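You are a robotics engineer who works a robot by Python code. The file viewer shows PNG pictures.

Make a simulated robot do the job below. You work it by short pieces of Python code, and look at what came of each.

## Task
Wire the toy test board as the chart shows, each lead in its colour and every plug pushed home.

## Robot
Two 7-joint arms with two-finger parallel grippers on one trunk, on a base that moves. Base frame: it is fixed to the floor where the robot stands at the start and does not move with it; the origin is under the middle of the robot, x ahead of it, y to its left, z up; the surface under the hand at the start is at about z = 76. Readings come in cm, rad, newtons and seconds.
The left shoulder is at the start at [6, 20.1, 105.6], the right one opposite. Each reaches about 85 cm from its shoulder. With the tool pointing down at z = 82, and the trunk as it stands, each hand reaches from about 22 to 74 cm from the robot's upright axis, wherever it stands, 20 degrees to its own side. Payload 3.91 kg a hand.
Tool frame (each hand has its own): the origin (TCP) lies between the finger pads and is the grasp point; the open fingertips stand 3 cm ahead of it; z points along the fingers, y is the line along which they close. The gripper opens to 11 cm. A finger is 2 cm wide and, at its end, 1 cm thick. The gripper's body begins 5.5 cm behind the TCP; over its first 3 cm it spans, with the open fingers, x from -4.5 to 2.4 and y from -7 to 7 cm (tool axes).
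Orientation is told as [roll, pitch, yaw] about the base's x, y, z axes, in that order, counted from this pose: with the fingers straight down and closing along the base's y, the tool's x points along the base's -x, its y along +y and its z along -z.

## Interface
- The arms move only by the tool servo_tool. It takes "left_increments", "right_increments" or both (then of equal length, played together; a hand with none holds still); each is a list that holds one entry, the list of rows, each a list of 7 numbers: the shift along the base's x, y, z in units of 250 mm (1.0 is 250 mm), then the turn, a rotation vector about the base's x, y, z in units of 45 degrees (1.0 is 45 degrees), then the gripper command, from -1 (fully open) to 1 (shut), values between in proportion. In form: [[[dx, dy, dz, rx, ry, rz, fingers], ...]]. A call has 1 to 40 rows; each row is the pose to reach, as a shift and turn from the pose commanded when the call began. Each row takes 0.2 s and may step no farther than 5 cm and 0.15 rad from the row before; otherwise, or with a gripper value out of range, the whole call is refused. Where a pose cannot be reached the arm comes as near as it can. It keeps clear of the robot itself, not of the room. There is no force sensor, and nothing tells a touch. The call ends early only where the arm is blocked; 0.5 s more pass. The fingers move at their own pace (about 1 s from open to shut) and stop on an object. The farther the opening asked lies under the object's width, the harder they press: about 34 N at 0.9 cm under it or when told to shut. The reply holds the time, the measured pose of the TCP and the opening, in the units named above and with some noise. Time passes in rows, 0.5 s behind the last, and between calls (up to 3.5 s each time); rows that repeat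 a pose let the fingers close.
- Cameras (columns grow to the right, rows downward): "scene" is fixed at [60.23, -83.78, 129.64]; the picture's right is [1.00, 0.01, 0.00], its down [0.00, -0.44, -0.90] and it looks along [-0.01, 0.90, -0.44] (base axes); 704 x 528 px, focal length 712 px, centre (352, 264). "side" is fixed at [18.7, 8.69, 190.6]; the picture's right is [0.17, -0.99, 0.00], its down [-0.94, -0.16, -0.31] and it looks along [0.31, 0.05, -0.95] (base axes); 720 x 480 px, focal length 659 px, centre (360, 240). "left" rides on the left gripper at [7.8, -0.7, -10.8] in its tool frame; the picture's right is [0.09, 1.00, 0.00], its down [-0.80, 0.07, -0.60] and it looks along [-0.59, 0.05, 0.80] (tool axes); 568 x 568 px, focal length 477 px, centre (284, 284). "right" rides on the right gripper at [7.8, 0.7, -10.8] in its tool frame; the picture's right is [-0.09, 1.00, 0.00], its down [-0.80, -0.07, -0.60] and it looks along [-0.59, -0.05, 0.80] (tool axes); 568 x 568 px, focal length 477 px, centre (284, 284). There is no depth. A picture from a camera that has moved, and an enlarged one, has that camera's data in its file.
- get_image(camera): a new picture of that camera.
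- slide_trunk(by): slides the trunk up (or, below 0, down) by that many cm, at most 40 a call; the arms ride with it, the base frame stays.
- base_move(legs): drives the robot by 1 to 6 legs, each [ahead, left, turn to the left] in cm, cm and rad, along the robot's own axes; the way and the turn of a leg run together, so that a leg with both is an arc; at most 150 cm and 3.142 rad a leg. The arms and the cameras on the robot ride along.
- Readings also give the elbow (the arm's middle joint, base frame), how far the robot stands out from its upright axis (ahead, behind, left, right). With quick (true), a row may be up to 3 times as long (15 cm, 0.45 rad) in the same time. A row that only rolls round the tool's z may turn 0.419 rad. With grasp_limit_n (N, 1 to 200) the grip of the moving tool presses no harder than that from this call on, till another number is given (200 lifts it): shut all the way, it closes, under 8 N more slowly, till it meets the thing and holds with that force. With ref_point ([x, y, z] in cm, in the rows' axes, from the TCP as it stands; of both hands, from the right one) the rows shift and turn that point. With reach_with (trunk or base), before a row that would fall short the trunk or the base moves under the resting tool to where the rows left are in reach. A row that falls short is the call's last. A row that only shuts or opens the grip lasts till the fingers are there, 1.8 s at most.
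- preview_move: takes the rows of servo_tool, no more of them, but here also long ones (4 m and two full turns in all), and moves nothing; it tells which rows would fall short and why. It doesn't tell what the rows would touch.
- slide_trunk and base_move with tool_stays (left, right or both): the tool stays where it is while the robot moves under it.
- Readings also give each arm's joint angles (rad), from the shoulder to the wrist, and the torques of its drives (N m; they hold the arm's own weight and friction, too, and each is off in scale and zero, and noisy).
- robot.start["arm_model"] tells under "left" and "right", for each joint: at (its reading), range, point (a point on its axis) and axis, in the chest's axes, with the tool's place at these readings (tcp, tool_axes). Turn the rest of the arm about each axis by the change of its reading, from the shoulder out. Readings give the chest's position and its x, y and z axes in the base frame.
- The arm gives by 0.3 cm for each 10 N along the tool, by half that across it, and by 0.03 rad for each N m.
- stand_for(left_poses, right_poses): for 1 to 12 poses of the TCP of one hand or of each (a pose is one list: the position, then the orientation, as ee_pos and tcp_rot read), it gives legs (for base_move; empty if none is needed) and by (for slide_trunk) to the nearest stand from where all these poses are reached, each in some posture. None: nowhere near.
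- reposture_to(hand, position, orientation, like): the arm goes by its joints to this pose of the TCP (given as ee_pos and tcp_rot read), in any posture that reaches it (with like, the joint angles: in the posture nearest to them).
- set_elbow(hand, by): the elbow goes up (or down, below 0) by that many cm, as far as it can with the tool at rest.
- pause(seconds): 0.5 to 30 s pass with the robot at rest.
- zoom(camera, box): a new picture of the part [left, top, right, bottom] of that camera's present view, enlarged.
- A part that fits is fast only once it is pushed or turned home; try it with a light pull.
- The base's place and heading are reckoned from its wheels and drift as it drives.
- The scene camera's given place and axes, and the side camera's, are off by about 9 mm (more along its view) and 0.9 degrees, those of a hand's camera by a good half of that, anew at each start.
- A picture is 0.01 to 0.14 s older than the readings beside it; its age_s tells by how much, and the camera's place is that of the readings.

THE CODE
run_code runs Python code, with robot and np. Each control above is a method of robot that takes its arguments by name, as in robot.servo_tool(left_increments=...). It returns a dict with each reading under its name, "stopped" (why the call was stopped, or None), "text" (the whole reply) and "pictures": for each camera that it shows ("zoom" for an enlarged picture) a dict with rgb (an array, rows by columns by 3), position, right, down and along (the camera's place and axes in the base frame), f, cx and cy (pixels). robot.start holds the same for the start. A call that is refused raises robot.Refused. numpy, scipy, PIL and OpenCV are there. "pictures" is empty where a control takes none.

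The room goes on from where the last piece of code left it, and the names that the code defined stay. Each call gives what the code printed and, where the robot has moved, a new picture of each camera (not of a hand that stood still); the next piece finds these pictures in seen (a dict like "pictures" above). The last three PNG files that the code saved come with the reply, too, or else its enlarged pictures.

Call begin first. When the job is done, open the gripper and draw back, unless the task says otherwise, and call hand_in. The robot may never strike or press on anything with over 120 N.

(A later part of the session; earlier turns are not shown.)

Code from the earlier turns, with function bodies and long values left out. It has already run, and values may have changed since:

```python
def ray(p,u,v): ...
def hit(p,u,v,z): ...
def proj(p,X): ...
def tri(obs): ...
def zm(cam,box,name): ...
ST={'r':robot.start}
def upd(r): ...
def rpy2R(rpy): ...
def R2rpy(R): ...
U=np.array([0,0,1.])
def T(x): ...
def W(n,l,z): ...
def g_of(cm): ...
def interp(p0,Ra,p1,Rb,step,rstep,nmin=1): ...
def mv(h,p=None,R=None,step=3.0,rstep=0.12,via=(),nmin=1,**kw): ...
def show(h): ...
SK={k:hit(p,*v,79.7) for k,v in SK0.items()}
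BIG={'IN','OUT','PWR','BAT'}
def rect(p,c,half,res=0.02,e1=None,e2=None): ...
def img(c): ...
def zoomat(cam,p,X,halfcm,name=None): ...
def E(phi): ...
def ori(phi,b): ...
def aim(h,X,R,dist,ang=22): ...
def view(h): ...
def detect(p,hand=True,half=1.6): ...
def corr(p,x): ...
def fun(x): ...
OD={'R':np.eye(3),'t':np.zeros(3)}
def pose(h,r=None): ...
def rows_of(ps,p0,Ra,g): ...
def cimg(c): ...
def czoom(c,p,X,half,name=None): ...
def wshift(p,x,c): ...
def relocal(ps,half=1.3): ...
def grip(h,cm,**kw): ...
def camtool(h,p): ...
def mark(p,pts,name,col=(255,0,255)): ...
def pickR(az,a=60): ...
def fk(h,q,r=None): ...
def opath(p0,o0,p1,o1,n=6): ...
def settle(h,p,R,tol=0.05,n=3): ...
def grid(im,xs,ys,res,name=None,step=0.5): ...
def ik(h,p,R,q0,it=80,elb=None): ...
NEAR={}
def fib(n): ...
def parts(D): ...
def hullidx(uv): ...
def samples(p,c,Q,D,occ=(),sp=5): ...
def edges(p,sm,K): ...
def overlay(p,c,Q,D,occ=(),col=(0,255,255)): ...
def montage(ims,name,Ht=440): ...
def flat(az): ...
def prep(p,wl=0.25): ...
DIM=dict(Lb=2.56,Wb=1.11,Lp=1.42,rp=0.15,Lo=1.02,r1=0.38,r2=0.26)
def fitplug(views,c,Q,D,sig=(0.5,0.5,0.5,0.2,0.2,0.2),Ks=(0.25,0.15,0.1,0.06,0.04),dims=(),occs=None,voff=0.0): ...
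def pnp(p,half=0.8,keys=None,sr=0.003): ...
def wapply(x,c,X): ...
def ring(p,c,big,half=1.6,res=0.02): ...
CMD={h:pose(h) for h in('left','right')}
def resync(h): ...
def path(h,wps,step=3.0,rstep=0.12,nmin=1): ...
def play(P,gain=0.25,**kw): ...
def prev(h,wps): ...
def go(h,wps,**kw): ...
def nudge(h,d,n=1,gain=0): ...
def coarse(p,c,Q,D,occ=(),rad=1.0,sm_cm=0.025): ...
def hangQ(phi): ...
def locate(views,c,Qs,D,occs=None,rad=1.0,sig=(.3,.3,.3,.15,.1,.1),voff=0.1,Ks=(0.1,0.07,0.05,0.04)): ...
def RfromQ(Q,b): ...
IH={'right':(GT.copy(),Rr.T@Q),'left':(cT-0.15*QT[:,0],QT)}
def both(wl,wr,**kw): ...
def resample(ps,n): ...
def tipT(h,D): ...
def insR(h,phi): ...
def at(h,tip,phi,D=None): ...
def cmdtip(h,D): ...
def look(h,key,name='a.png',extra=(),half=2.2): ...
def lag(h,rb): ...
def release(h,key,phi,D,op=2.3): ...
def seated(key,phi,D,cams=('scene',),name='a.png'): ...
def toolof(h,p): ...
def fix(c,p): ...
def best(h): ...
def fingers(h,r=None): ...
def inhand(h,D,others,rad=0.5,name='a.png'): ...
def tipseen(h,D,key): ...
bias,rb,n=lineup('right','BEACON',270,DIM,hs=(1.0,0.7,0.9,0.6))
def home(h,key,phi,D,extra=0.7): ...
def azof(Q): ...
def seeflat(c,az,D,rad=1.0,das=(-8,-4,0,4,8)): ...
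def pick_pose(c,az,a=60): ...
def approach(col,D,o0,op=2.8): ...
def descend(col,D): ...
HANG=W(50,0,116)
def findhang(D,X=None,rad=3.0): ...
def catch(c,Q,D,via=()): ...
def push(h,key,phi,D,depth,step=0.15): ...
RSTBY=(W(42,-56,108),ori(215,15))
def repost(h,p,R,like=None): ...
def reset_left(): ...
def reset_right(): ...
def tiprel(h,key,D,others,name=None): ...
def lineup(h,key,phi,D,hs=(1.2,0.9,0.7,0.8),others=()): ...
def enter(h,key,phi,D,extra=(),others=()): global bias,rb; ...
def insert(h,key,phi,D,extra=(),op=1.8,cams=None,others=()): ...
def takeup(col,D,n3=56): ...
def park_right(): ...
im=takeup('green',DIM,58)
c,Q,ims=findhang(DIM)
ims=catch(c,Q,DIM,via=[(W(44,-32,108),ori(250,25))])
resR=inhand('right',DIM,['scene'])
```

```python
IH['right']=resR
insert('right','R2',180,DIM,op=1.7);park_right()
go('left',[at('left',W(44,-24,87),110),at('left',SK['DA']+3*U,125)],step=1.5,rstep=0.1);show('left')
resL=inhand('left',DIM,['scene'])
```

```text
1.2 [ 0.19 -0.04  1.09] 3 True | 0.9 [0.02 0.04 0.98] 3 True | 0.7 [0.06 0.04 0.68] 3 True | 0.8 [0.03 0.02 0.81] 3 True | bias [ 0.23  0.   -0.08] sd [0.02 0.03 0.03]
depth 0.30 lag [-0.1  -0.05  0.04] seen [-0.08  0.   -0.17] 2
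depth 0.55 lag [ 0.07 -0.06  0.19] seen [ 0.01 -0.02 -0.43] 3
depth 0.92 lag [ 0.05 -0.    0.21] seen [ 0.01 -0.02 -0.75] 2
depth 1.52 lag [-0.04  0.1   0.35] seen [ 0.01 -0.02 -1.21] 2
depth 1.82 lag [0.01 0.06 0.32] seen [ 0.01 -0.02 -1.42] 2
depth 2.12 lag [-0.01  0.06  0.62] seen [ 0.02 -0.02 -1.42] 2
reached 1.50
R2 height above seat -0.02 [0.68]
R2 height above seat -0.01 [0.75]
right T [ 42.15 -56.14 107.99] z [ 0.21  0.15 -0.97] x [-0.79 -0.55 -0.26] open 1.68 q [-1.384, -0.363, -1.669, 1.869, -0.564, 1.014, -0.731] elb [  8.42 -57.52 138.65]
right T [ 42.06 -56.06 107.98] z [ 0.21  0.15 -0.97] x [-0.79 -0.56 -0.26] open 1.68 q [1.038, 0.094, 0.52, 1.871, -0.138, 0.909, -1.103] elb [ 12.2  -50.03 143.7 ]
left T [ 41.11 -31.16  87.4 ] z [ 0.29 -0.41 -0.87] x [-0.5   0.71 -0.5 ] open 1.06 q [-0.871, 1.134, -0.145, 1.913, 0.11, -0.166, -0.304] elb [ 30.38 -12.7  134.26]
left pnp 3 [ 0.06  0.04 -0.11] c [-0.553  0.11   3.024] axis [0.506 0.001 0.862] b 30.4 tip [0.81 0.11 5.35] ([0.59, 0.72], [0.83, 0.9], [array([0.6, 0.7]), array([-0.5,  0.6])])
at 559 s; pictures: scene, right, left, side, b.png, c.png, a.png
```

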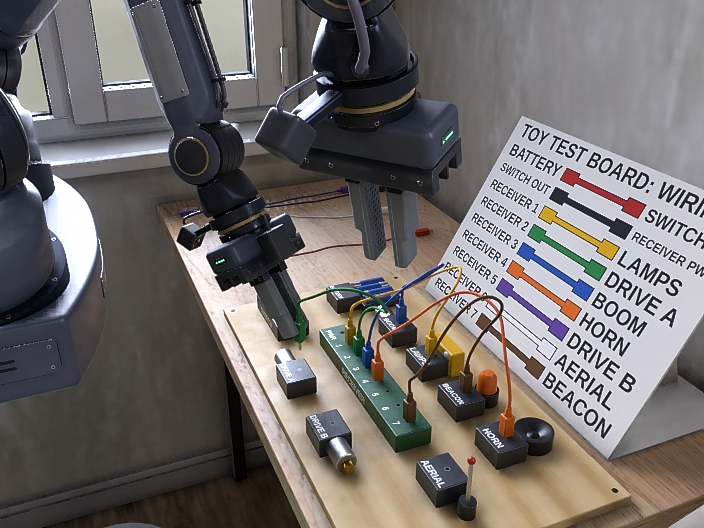

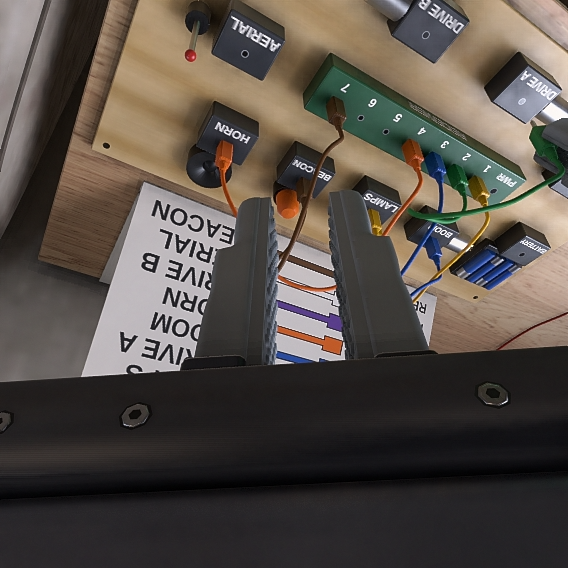

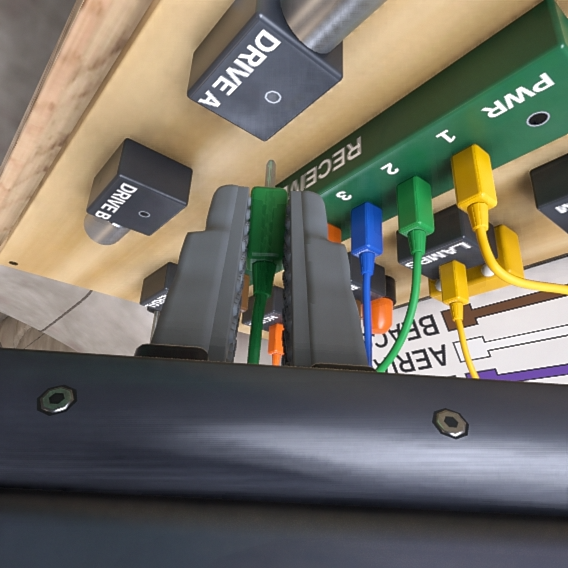

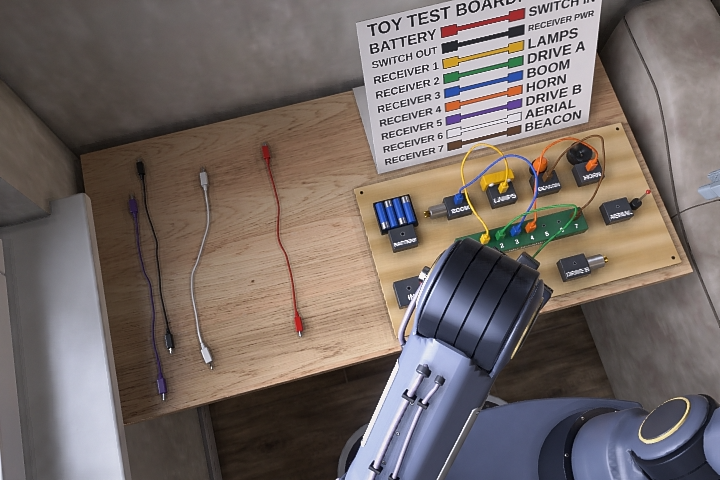

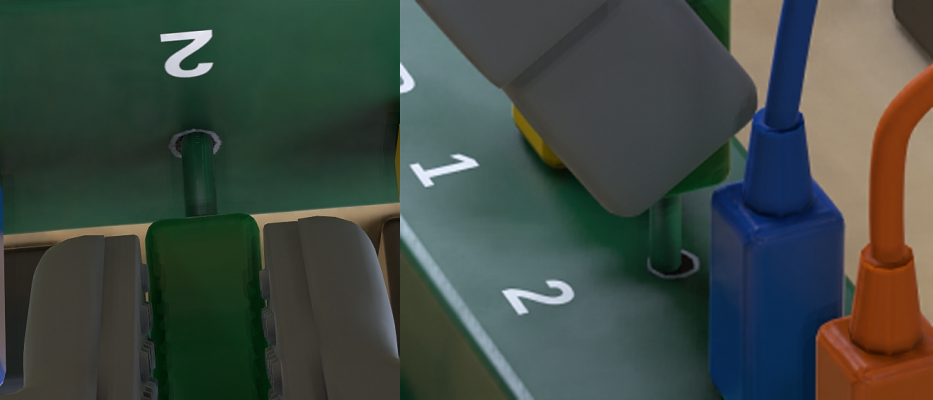

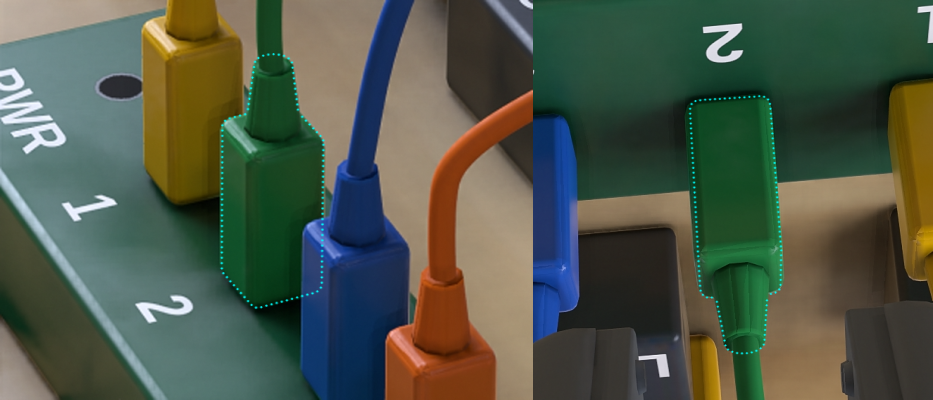

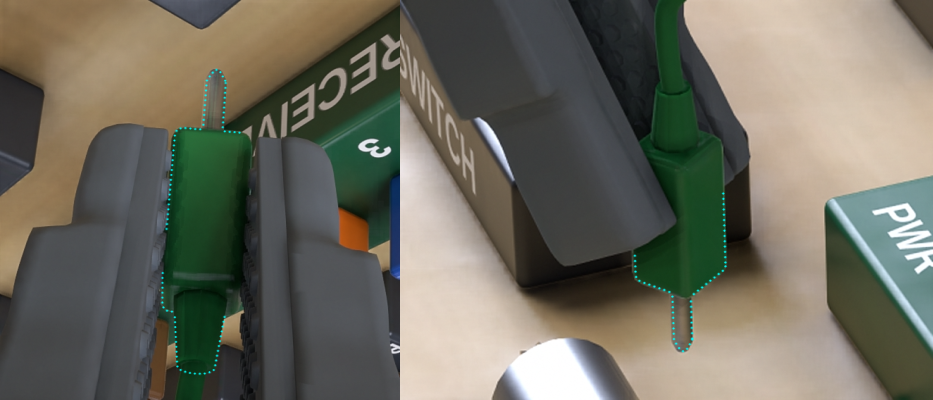

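```python
IH['left']=resL
for ph in(205,195,185):
    wps=[at('left',SK['DA']+3*U,a) for a in np.linspace(125,ph,6)[1:]];t=prev('left',wps)['text'];print(ph,t[:250])
    if t.startswith('every'): go('left',wps,rstep=0.08);break
upd(robot.pause(seconds=1));show('left')
pc=cimg('scene');ps=cimg('side');va=czoom('scene',pc,W(50,-36,86),10);vb=czoom('side',ps,W(50,-36,86),10);montage([va['rgb'],vb['rgb']],'a.png',440)
```

```text
205 every row is in reach
left T [ 40.21 -33.5   87.57] z [ 0.46  0.21 -0.86] x [-0.78 -0.36 -0.51] open 1.06 q [-1.534, 1.487, -0.656, 1.508, 0.077, 0.63, 1.58] elb [ 11.84 -26.23 126.9 ]
at 566 s; pictures: scene, left, side, a.png
```

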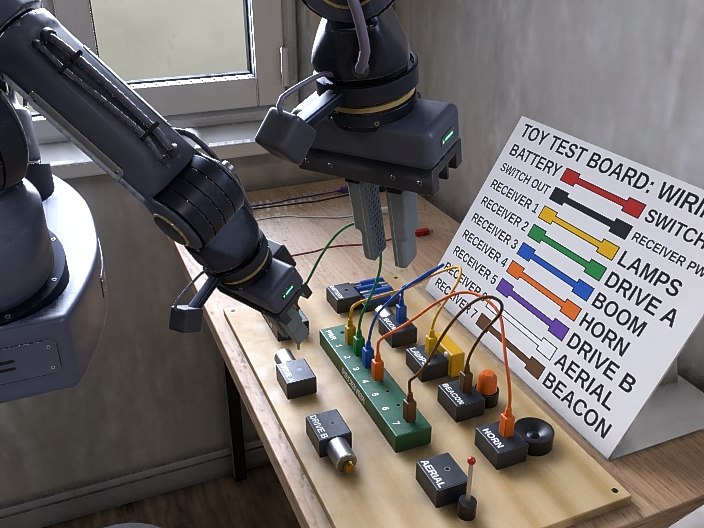

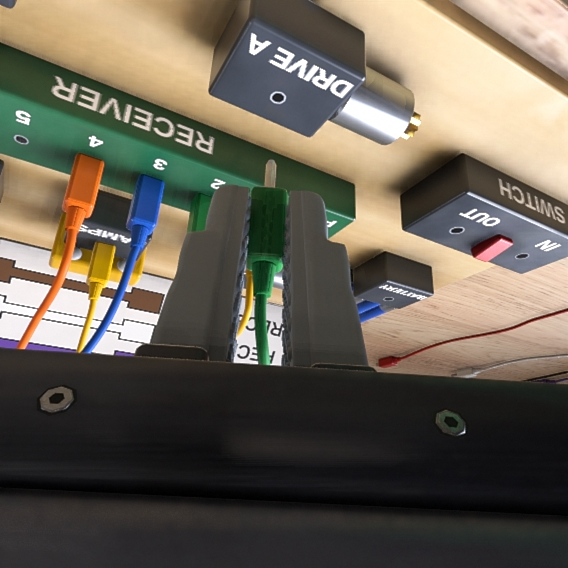

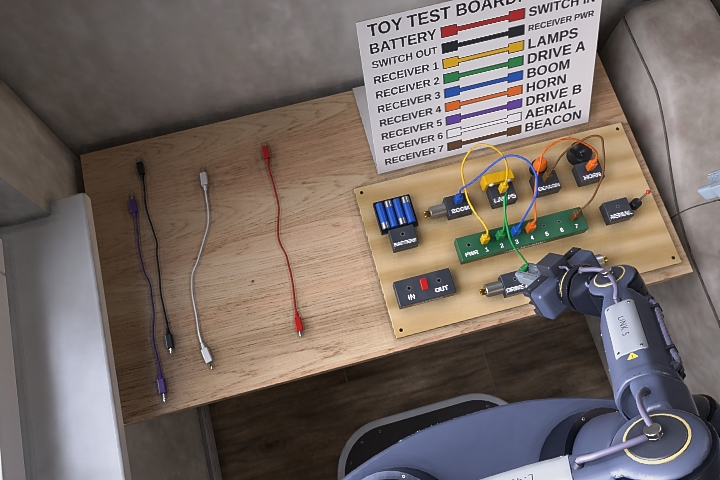

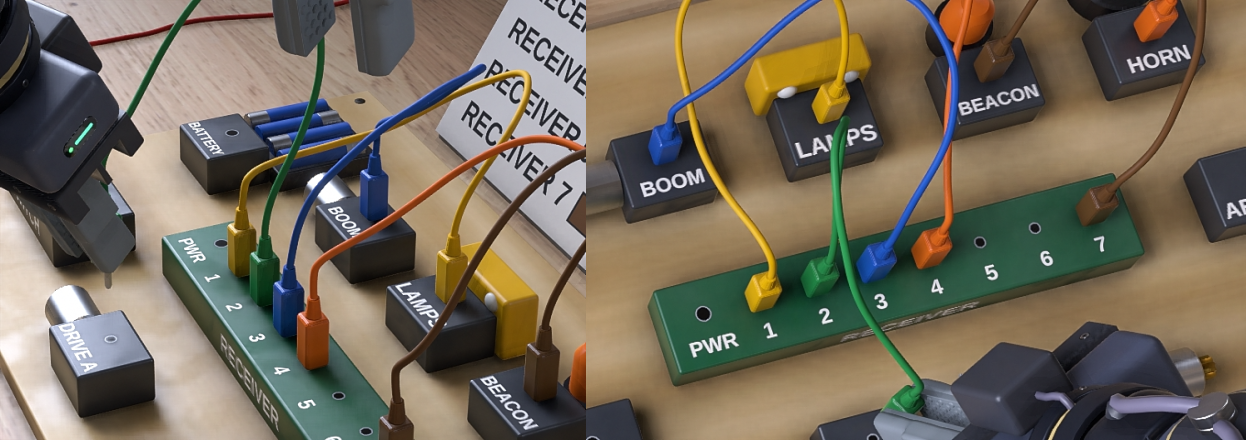

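```python
BACK=[6]
def release(h,key,phi,D,op=2.3):
    mv(h,*at(h,SK[key]-(D['Lp']+0.1)*U-bias,phi,D),step=0.3,gain=0)
    grip(h,op);p,R=CMD[h];go(h,[(p+1.5*U+1.3*E(phi),R),(p+7*U+BACK[0]*E(phi),R)],step=1.2)
BACK[0]=3.5
go('left',[at('left',SK['DA']+2*U,200)])
insert('left','DA',200,DIM,op=2.0);show('left');BACK[0]=6
```

```text
1.2 [ 0.1  -0.02  1.1 ] 5 True | 0.9 [-0.02 -0.05  1.02] 5 True | 0.7 [-0.03 -0.02  0.71] 5 True | 0.8 [-0.02 -0.01  0.84] 5 True | bias [ 0.08 -0.06 -0.03] sd [0.01 0.02 0.05]
depth 0.30 lag [ 0.07 -0.12  0.11] seen [-0.   -0.   -0.28] 2
depth 0.55 lag [-0.02 -0.01  0.04] seen [-0.07 -0.07 -0.47] 2
depth 0.92 lag [ 0.01 -0.01  0.17] seen [ 0.03  0.01 -0.82] 1
depth 1.52 lag [ 0.   -0.04  0.32] seen [ 0.   -0.03 -1.26] 1
depth 1.82 lag [ 0.05 -0.05  0.31] seen [-0.04  0.09 -1.72] 0
depth 2.12 lag [ 0.05 -0.06  0.6 ] seen [ 0.05  0.04 -1.44] 1
reached 1.52
Traceback (most recent call last):
  File "code64", line 7, in <module>
    insert('left','DA',200,DIM,op=2.0);show('left');BACK[0]=6
    ~~~~~~^^^^^^^^^^^^^^^^^^^^^^^^^^^^
  File "code55", line 38, in insert
    release(h,key,phi,D,op);seated(key,phi,D,cams or ('scene',h),'c.png')
    ~~~~~~~^^^^^^^^^^^^^^^^
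  File "code64", line 4, in release
    grip(h,op);p,R=CMD[h];go(h,[(p+1.5*U+1.3*E(phi),R),(p+7*U+BACK[0]*E(phi),R)],step=1.2)
                          ~~^^^^^^^^^^^^^^^^^^^^^^^^^^^^^^^^^^^^^^^^^^^^^^^^^^^^^^^^^^^^^^
  File "code27", line 28, in go
    if not t.startswith('every'): raise RuntimeError(t)
                                  ^^^^^^^^^^^^^^^^^^^^^
RuntimeError: left hand would fall short: row 2 (row 2: the arm would meet the robot's body; short by 0.9 cm and 0.0 rad; the last pose is in reach with the trunk moved by -5.0 cm; with reach_with the robot looks for a place from which the rows are in reach)
at 577 s; pictures: scene, left, side, b.png
```

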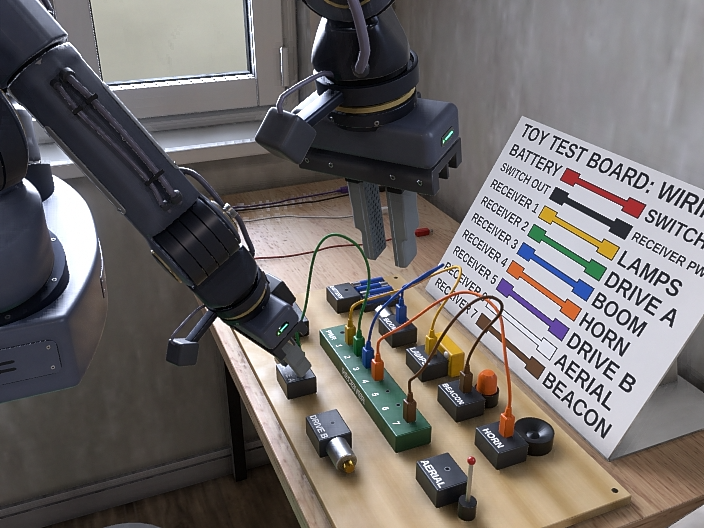

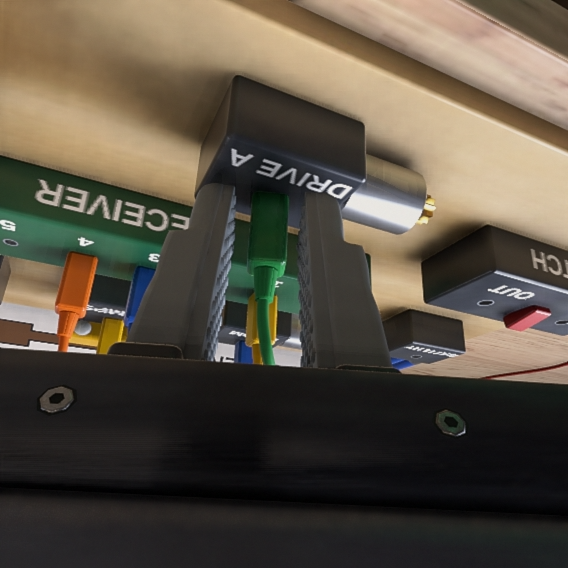

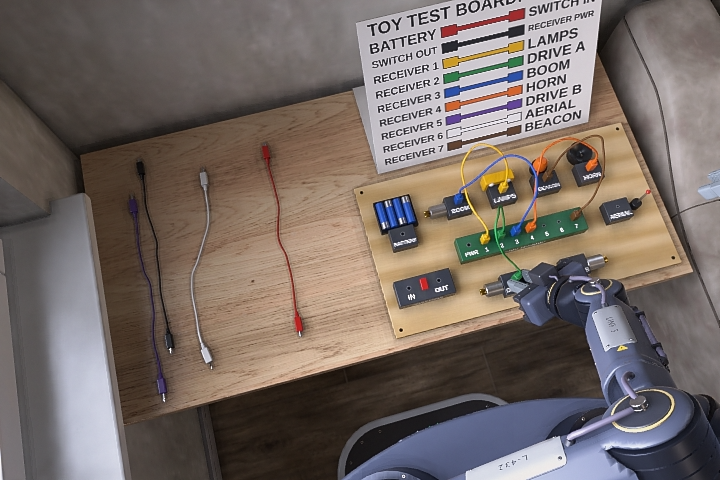

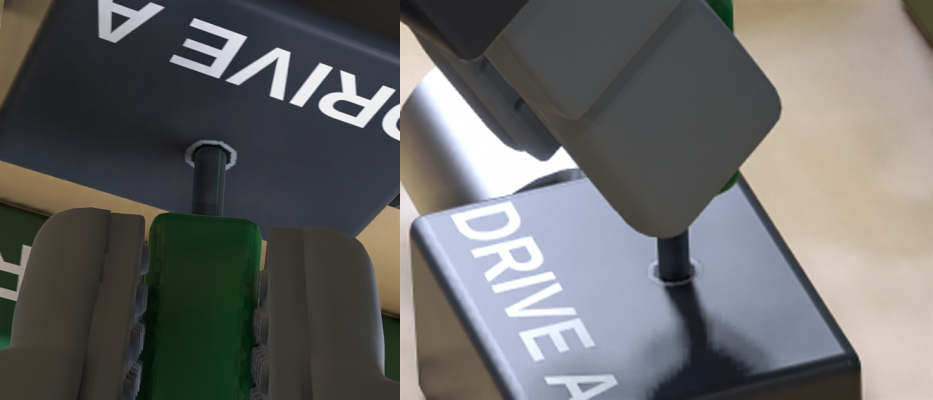

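```python
BACK[0]=6
p,R=CMD['left'];s=SK['DA']
wps=[(p+1.5*U+1.5*E(200),R),(s+5.2*E(185)+9*U,ori(185,24)),(s+7*E(155)+12*U,ori(155,22))]
go('left',wps,step=1.0,rstep=0.07);seated('DA',200,DIM,('scene','left'),'c.png');show('left')
go('left',[(W(38,-16,101),ori(160,12)),(W(45,0,105),ori(176,0))],step=2.5);show('left')
if ST['r']['left_joint angles'][2]<0: reset_left()
```

```text
Traceback (most recent call last):
  File "code65", line 4, in <module>
    go('left',wps,step=1.0,rstep=0.07);seated('DA',200,DIM,('scene','left'),'c.png');show('left')
    ~~^^^^^^^^^^^^^^^^^^^^^^^^^^^^^^^^
  File "code27", line 28, in go
    if not t.startswith('every'): raise RuntimeError(t)
                                  ^^^^^^^^^^^^^^^^^^^^^
RuntimeError: left hand would fall short: row 2, 3, 4 (row 2: the arm would meet the robot's body; short by 1.5 cm and 0.087 rad; another posture of the arm reaches the last pose; with reach_with the robot looks for a place from which the rows are in reach)
at 577 s; pictures: scene, side
```

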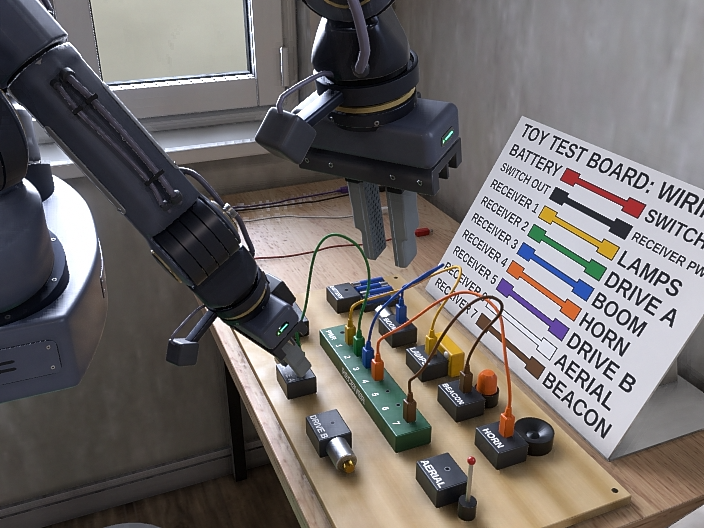

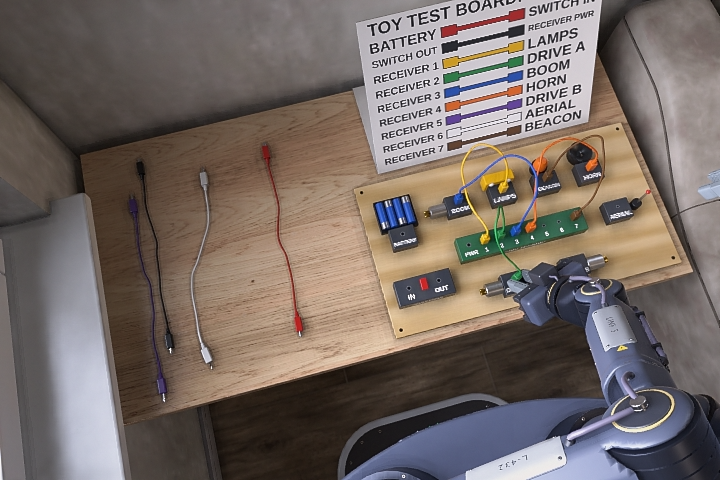

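```python
go('left',wps[:1],step=0.7);show('left')
r=upd(robot.set_elbow(hand='left',by=8));print(r['text'][:900]);show('left')
print(T(pose('left')[0]-CMD['left'][0]))
print(prev('left',wps[1:])['text'])
```

```text
left T [ 38.69 -33.76  84.76] z [ 0.47  0.17 -0.86] x [-0.81 -0.3  -0.5 ] open 1.98 q [-1.499, 1.497, -0.538, 1.538, -0.134, 0.532, 1.723] elb [ 12.65 -26.4  126.82]
time: 579.0
left_ee_pos: [49.55, -14.58, 84.72]
left_tcp_rot: [0.0, -0.528, 0.781]
left_opening: 1.98
left_joint angles: [-1.368, 1.436, -0.363, 1.536, -0.52, 0.583, 2.002]
left_joint torques: [-4.08, -13.75, -2.36, -3.46, -0.44, 0.38, 0.06]
left_elbow: [25.93, -15.26, 128.77]
left hand out of reach, approached as far as the arm can: row 1
right_ee_pos: [61.66, -33.43, 107.99]
right_tcp_rot: [0.001, -0.258, 1.042]
right_opening: 1.68
right_joint angles: [1.037, 0.096, 0.522, 1.873, -0.143, 0.904, -1.096]
right_joint torques: [-1.53, -10.28, 2.17, -4.27, 0.18, -0.19, 0.11]
right_elbow: [31.88, -40.45, 143.66]
trunk travel left (down, up): [-57.4, 1.6]
robot x, y, heading: [10.3, -12.67, 0.437]
stands out: [41.5, 28.7, 28.7, 49.0]
chest position: [10.85, -12.64, 113.02]
chest axes: [[0.9069, 0.4213, -0.0013], [-0.4213, 0.9069, 0.0018], [0.0019, -0.001, 1.0]]
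left T [ 38.78 -33.85  84.72] z [ 0.47  0.17 -0.86] x [-0.81 -0.3  -0.5 ] open 1.98 q [-1.368, 1.436, -0.363, 1.536, -0.52, 0.583, 2.002] elb [ 17.22 -24.67 128.77]
[ 0.01 -0.09  0.11]
left hand would fall short: row 1, 2, 3 (row 1: the arm would meet the robot's body; short by 1.4 cm and 0.087 rad; another posture of the arm reaches the last pose; with reach_with the robot looks for a place from which the rows are in reach)
at 579 s; pictures: scene, left, side
```

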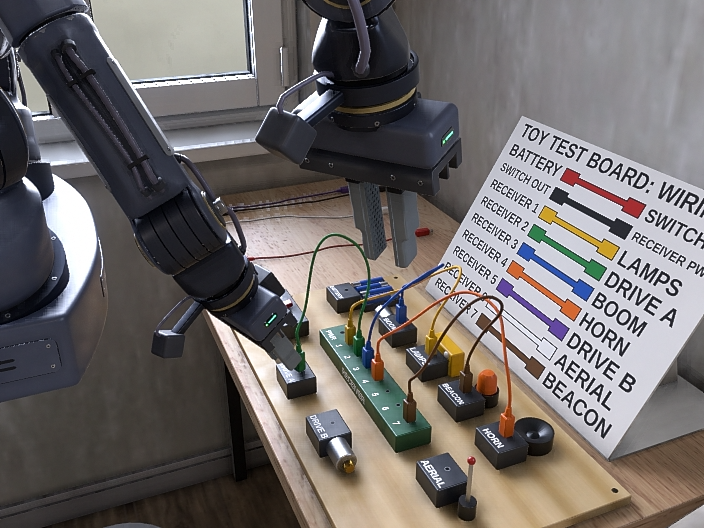

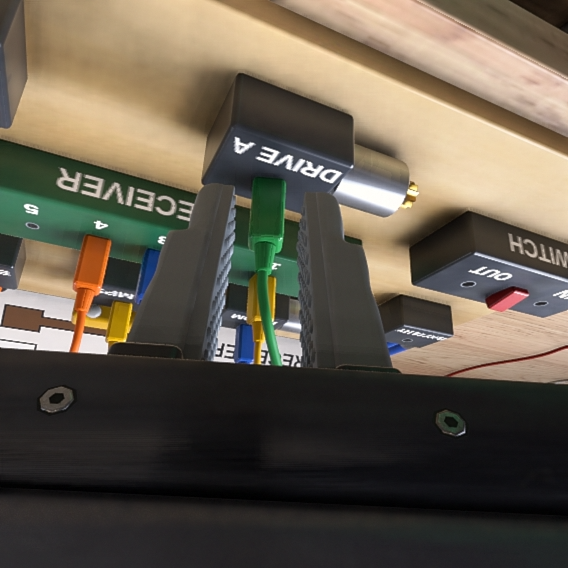

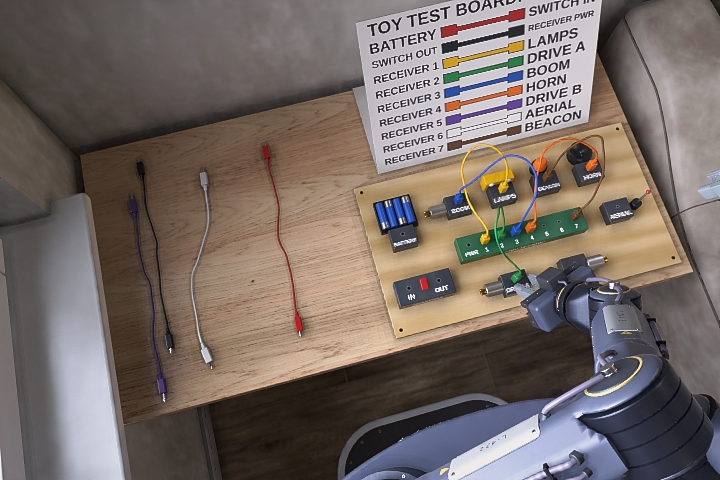

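```python
p,R=CMD['left']
wps=[(p+2.5*E(135)+1.2*U,R),(p+6*E(115)+3*U,ori(190,28)),(W(36,-20,94),ori(175,22)),(W(39,-12,101),ori(170,10)),(W(45,0,105),ori(176,0))]
print(prev('left',wps)['text'])
go('left',wps[:2],step=0.8,rstep=0.06);seated('DA',200,DIM,('scene','left'),'c.png')
go('left',wps[2:],step=2);show('left')
if ST['r']['left_joint angles'][2]<0: reset_left()
```

```text
left hand would fall short: row 1, 2, 3, 4, 5, 6 (row 1: the arm would meet the robot's body; short by 0.6 cm and 0.0 rad; another posture of the arm reaches the last pose; with reach_with the robot looks for a place from which the rows are in reach)
Traceback (most recent call last):
  File "code67", line 4, in <module>
    go('left',wps[:2],step=0.8,rstep=0.06);seated('DA',200,DIM,('scene','left'),'c.png')
    ~~^^^^^^^^^^^^^^^^^^^^^^^^^^^^^^^^^^^^
  File "code27", line 28, in go
    if not t.startswith('every'): raise RuntimeError(t)
                                  ^^^^^^^^^^^^^^^^^^^^^
RuntimeError: left hand would fall short: row 1, 2 (row 1: the arm would meet the robot's body; short by 0.6 cm and 0.0 rad; the last pose is in reach with the trunk moved by -5.0 cm; with reach_with the robot looks for a place from which the rows are in reach)
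at 579 s; pictures: scene, side
```

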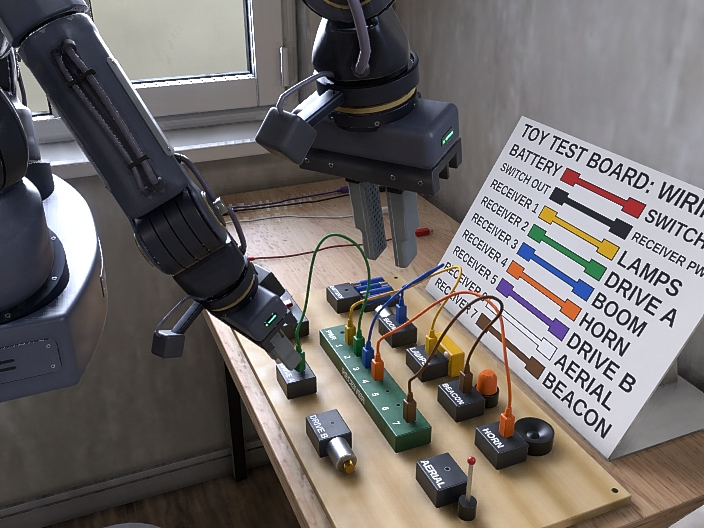

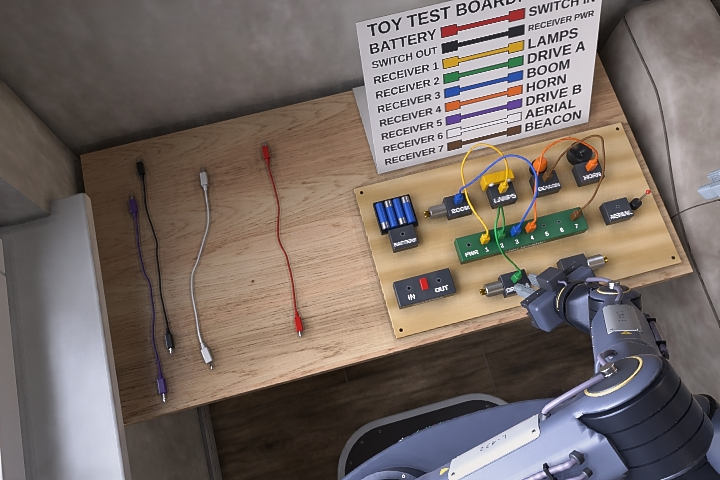

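```python
def base(legs,**kw):
    r=upd(robot.base_move(legs=legs,**kw));upd(robot.pause(seconds=0.5))
    for h in CMD: resync(h)
    print(ST['r']['robot x, y, heading'],T(ST['r']['chest position']))
base([[-7,0,0]]);show('left')
p,R=CMD['left']
for wps in ([(p+W(3,2,4),R),(W(37,-24,93),ori(185,18)),(W(39,-12,101),ori(176,8)),(W(42,0,105),ori(176,0))],[(p+W(3,3,2),ori(195,22)),(W(37,-24,91),ori(185,10)),(W(40,-12,100),ori(176,0)),(W(42,0,105),ori(176,0))]):
    t=prev('left',wps)['text'];print(t)
    if t.startswith('every'): go('left',wps,step=1.5,rstep=0.08);break
show('left')
```

```text
[4.64, -15.66, 0.432] [ -2.33 -16.26 113.07]
left T [ 31.73 -33.92  84.67] z [ 0.47  0.17 -0.86] x [-0.81 -0.3  -0.5 ] open 1.98 q [-1.37, 1.438, -0.363, 1.534, -0.517, 0.583, 2.0] elb [ 10.02 -24.78 128.28]
every row is in reach
left T [4.2040e+01 2.0000e-02 1.0492e+02] z [ 0. -0. -1.] x [-1.    0.07 -0.  ] open 1.98 q [-0.232, 0.473, -0.026, 1.785, -0.393, 0.99, 0.367] elb [ 18.5   11.13 142.54]
at 587 s; pictures: scene, right, left, side
```

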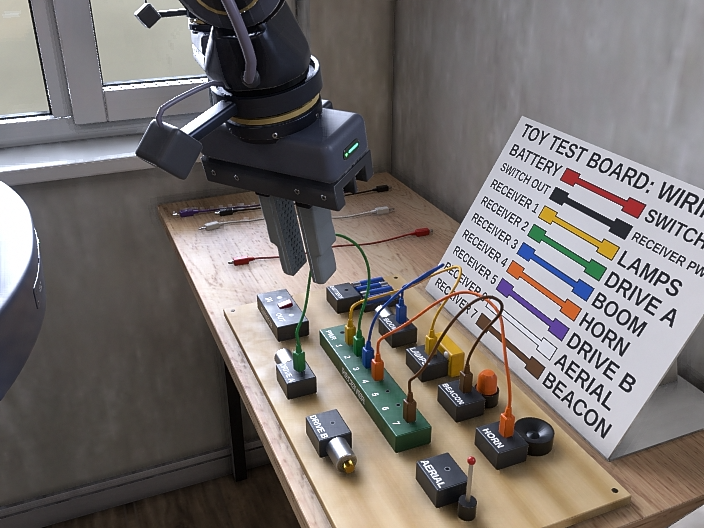

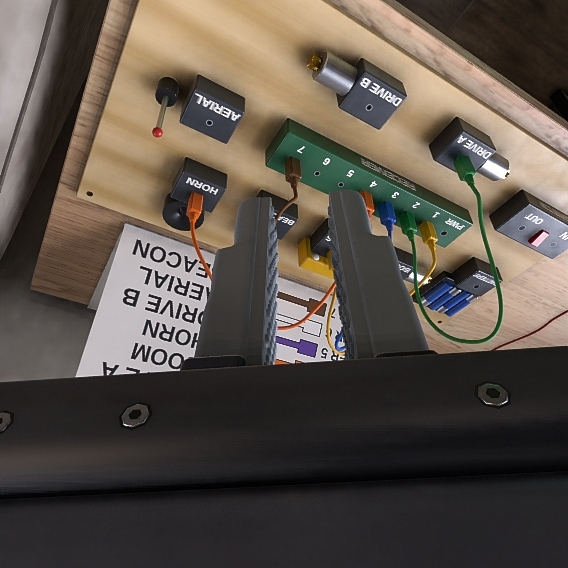

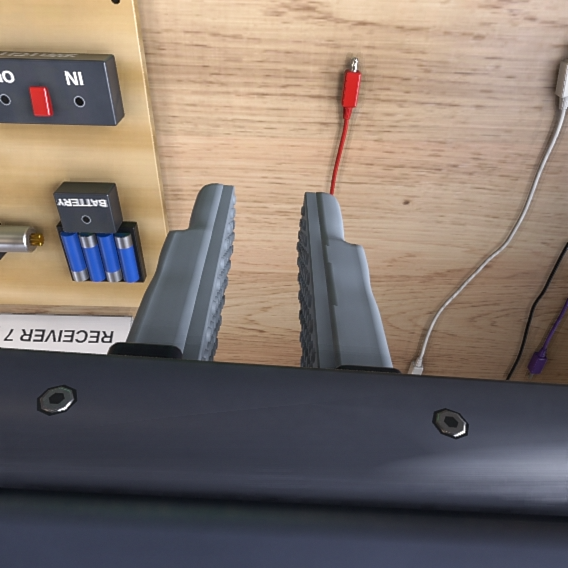

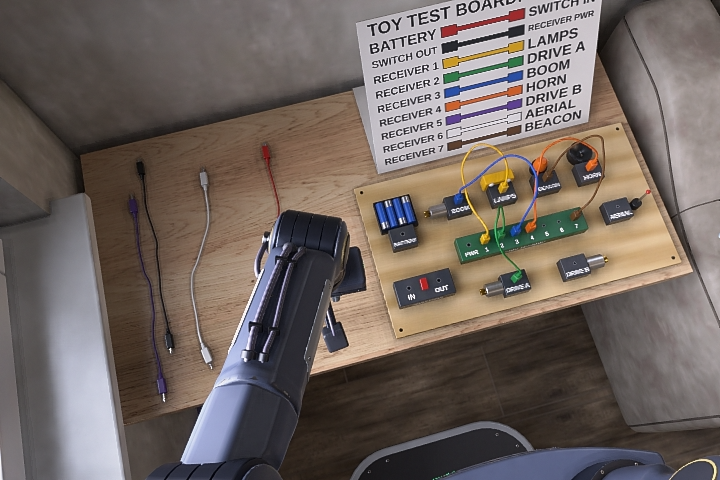

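```python
seated('DA',200,DIM,('scene',),'c.png')
FREE={'R5','R6','DB','AERIAL','PWR','OUT','IN','BAT'}
def detect(p,hand=True,half=1.6):
    out={}
    for k in FREE:
        uv=proj(p,SK[k]);H,Wd=p['rgb'].shape[:2]
        if (SK[k]-p['position'])@p['along']<3 or not(12<uv[0]<Wd-12 and 12<uv[1]<(340 if hand else H-12)): continue
        Y,s=ring(p,SK[k],k in BIG,half)
        if s>0.75: out[k]=proj(p,Y)
    return out
def base_to(n,l):
    x,y,th=ST['r']['robot x, y, heading'];cur=OD['R']@np.array([x,y,0])+OD['t'];d=OD['R'].T@(W(n,l,0)-cur);c_,s_=np.cos(th),np.sin(th)
    base([[float(c_*d[0]+s_*d[1]),float(-s_*d[0]+c_*d[1]),0]])
def reloc():
    old={h:(OD['R'].T@(CMD[h][0]-OD['t']),OD['R'].T@CMD[h][1]) for h in CMD}
    relocal([cimg('left'),cimg('right')],1.1)
    for h in CMD: CMD[h]=(OD['R']@old[h][0]+OD['t'],OD['R']@old[h][1])
go('left',[(W(36,-10,105),ori(176,0))])
base_to(7,-10);show('left');show('right');reloc()
print(prev('left',opath(CMD['left'][0],(176,0),W(48,22,98),(189,-10),3)+[pick_pose(*NEAR['white'])])['text'])
```

```text
DA height above seat -0.02 [0.96]
[10.2, -6.03, 0.437] [  7.02  -9.65 113.01]
left T [ 45.47  -3.69 105.07] z [-0.  0. -1.] x [-1.    0.07  0.  ] open 1.98 q [-0.475, 0.494, 0.024, 1.904, -0.393, 0.955, 0.684] elb [ 27.03  13.85 143.47]
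right T [ 44.35 -49.93 107.93] z [ 0.21  0.15 -0.97] x [-0.79 -0.56 -0.26] open 1.68 q [1.037, 0.098, 0.52, 1.871, -0.141, 0.906, -1.1] elb [ 14.75 -43.77 143.72]
[3, 3] [0.02529815 0.14446398 0.00182081] 0.8754187524664019
every row is in reach
at 591 s; pictures: scene, right, left, side, c.png
```

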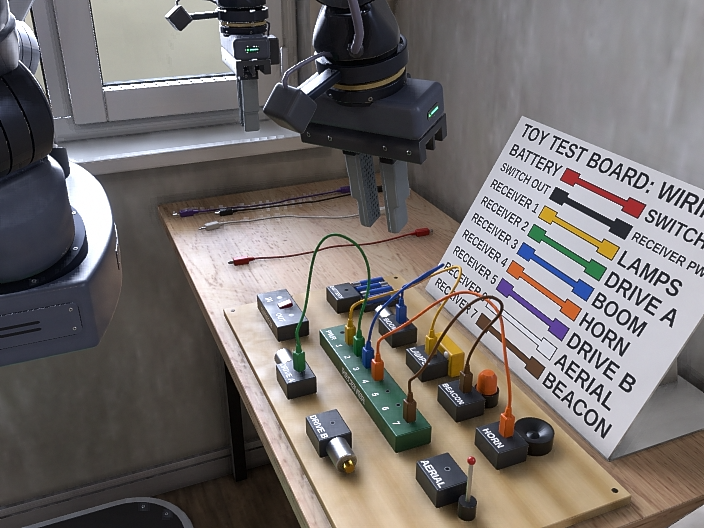

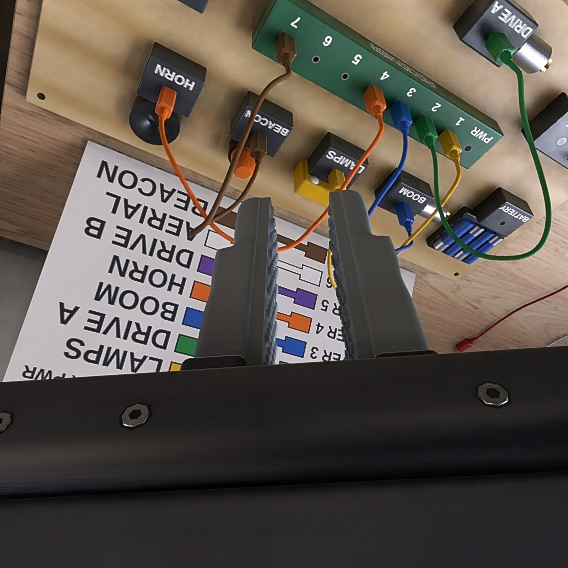

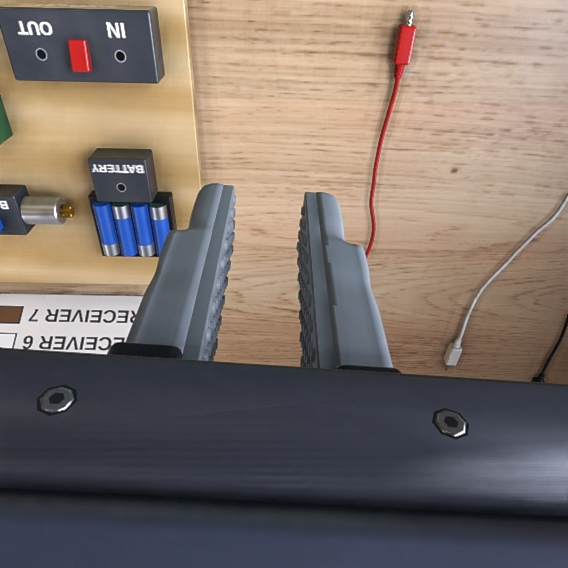

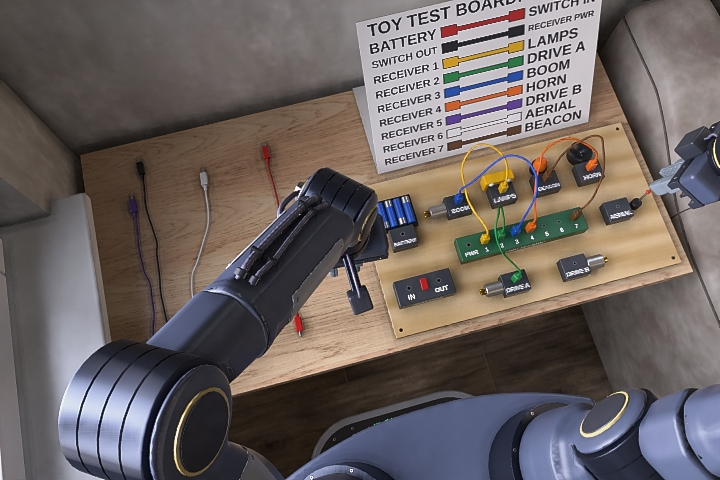

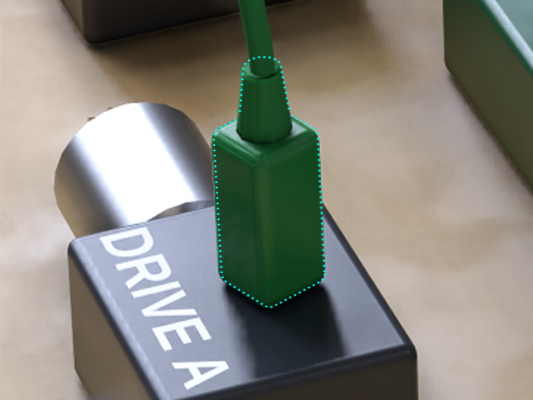

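```python
im1=approach('white',DIM,(176,0),op=2.6);montage([im1],'a.png',300)
print(T(fk('left',ST['r']['left_joint angles'])[2]))
```

```text
left T [46.19 22.82 81.3 ] z [-0.85 -0.14 -0.5 ] x [-0.5  -0.08  0.86] open 2.58 q [0.298, 1.374, -0.195, 0.988, -0.23, 1.724, -0.007] elb [ 44.48  22.18 115.97]
plug [43.58 22.34 76.55] 189.6 ([0.46], [0.48])
[[ 12.64   5.04  97.87]
 [ 12.6   10.54 112.99]
 [ 22.1   14.02 113.85]
 [ 44.23  22.14 115.86]
 [ 50.42  23.18 108.1 ]
 [ 63.58  25.4   91.61]
 [ 57.61  24.46  88.08]]
at 596 s; pictures: scene, left, side, a.png
```

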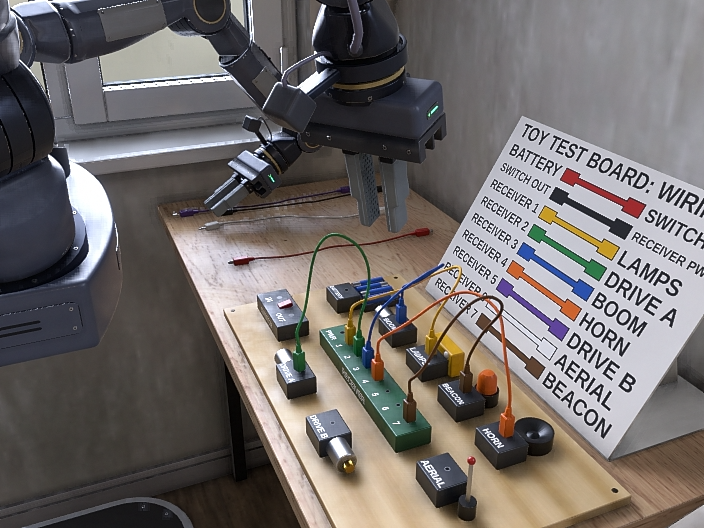

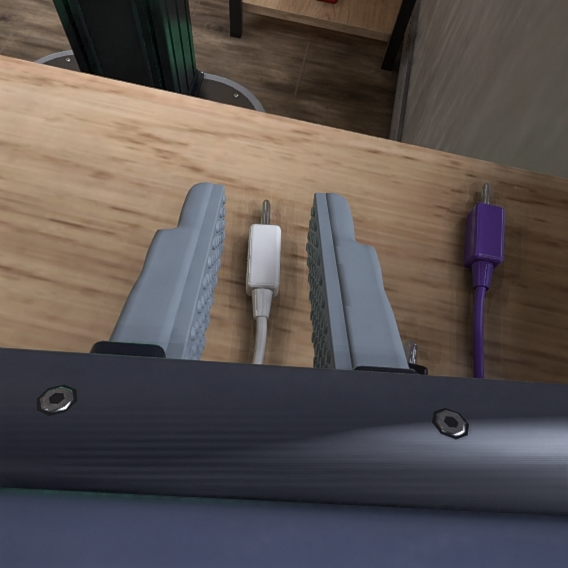

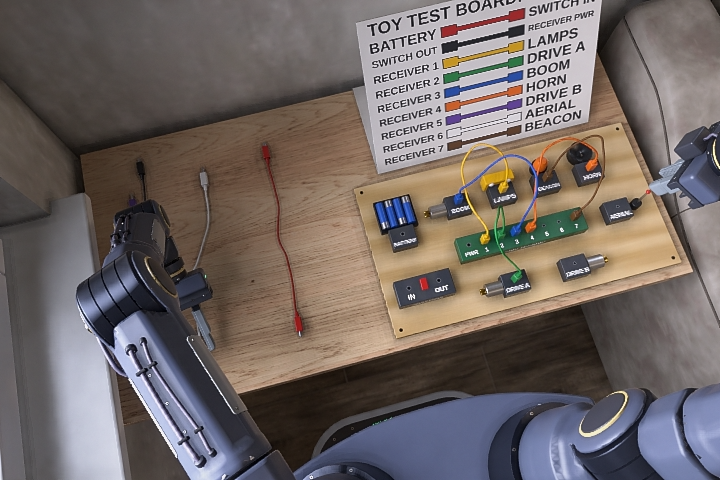

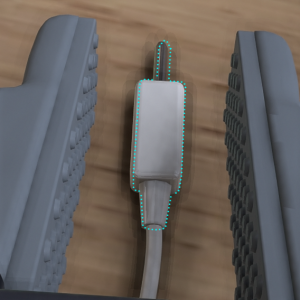

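```python
prep.__defaults__=(0.8,)
im=takeup('white',DIM,57)
def base_to(n,l,**kw):
    x,y,th=ST['r']['robot x, y, heading'];cur=OD['R']@np.array([x,y,0])+OD['t'];d=OD['R'].T@(W(n,l,0)-cur);c_,s_=np.cos(th),np.sin(th)
    base([[float(c_*d[0]+s_*d[1]),float(-s_*d[0]+c_*d[1]),0]],**kw)
base_to(1,-22,tool_stays='left');show('left');show('right')
go('left',[(HANG,ori(90,-10))],step=0.3);go('right',[RSTBY]);upd(robot.pause(seconds=10));reloc()
c,Q,ims=findhang(DIM);montage([im]+ims,'a.png',300)
```

```text
plug [43.54 22.46 76.55] 190.6 ([0.51], [0.55])
opening 1.05
opening 1.05
[9.95, -19.31, 0.439] [  1.41 -22.16 112.99]
left T [ 5.010e+01 -1.000e-02  1.158e+02] z [-0.    0.17 -0.98] x [-0.    0.98  0.17] open 1.05 q [-0.105, 0.443, 0.171, 1.447, -0.583, 1.438, -1.18] elb [ 21.26   7.38 142.43]
right T [ 38.96 -62.04 107.98] z [ 0.21  0.15 -0.97] x [-0.79 -0.56 -0.25] open 1.68 q [1.038, 0.098, 0.52, 1.871, -0.141, 0.904, -1.1] elb [  9.24 -56.34 143.88]
[0, 5] [ 0.15732748 -0.04591753 -0.00598557] 0.5705991945007725
hanging [50.16 -4.97 85.83] phi 254 axis [-0.05  0.   -1.  ] ([0.36, 0.51], [0.54, 0.56], [array([-0.7,  0.3]), array([-0.1, -0.7])])
at 646 s; pictures: scene, right, left, side, a.png
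```

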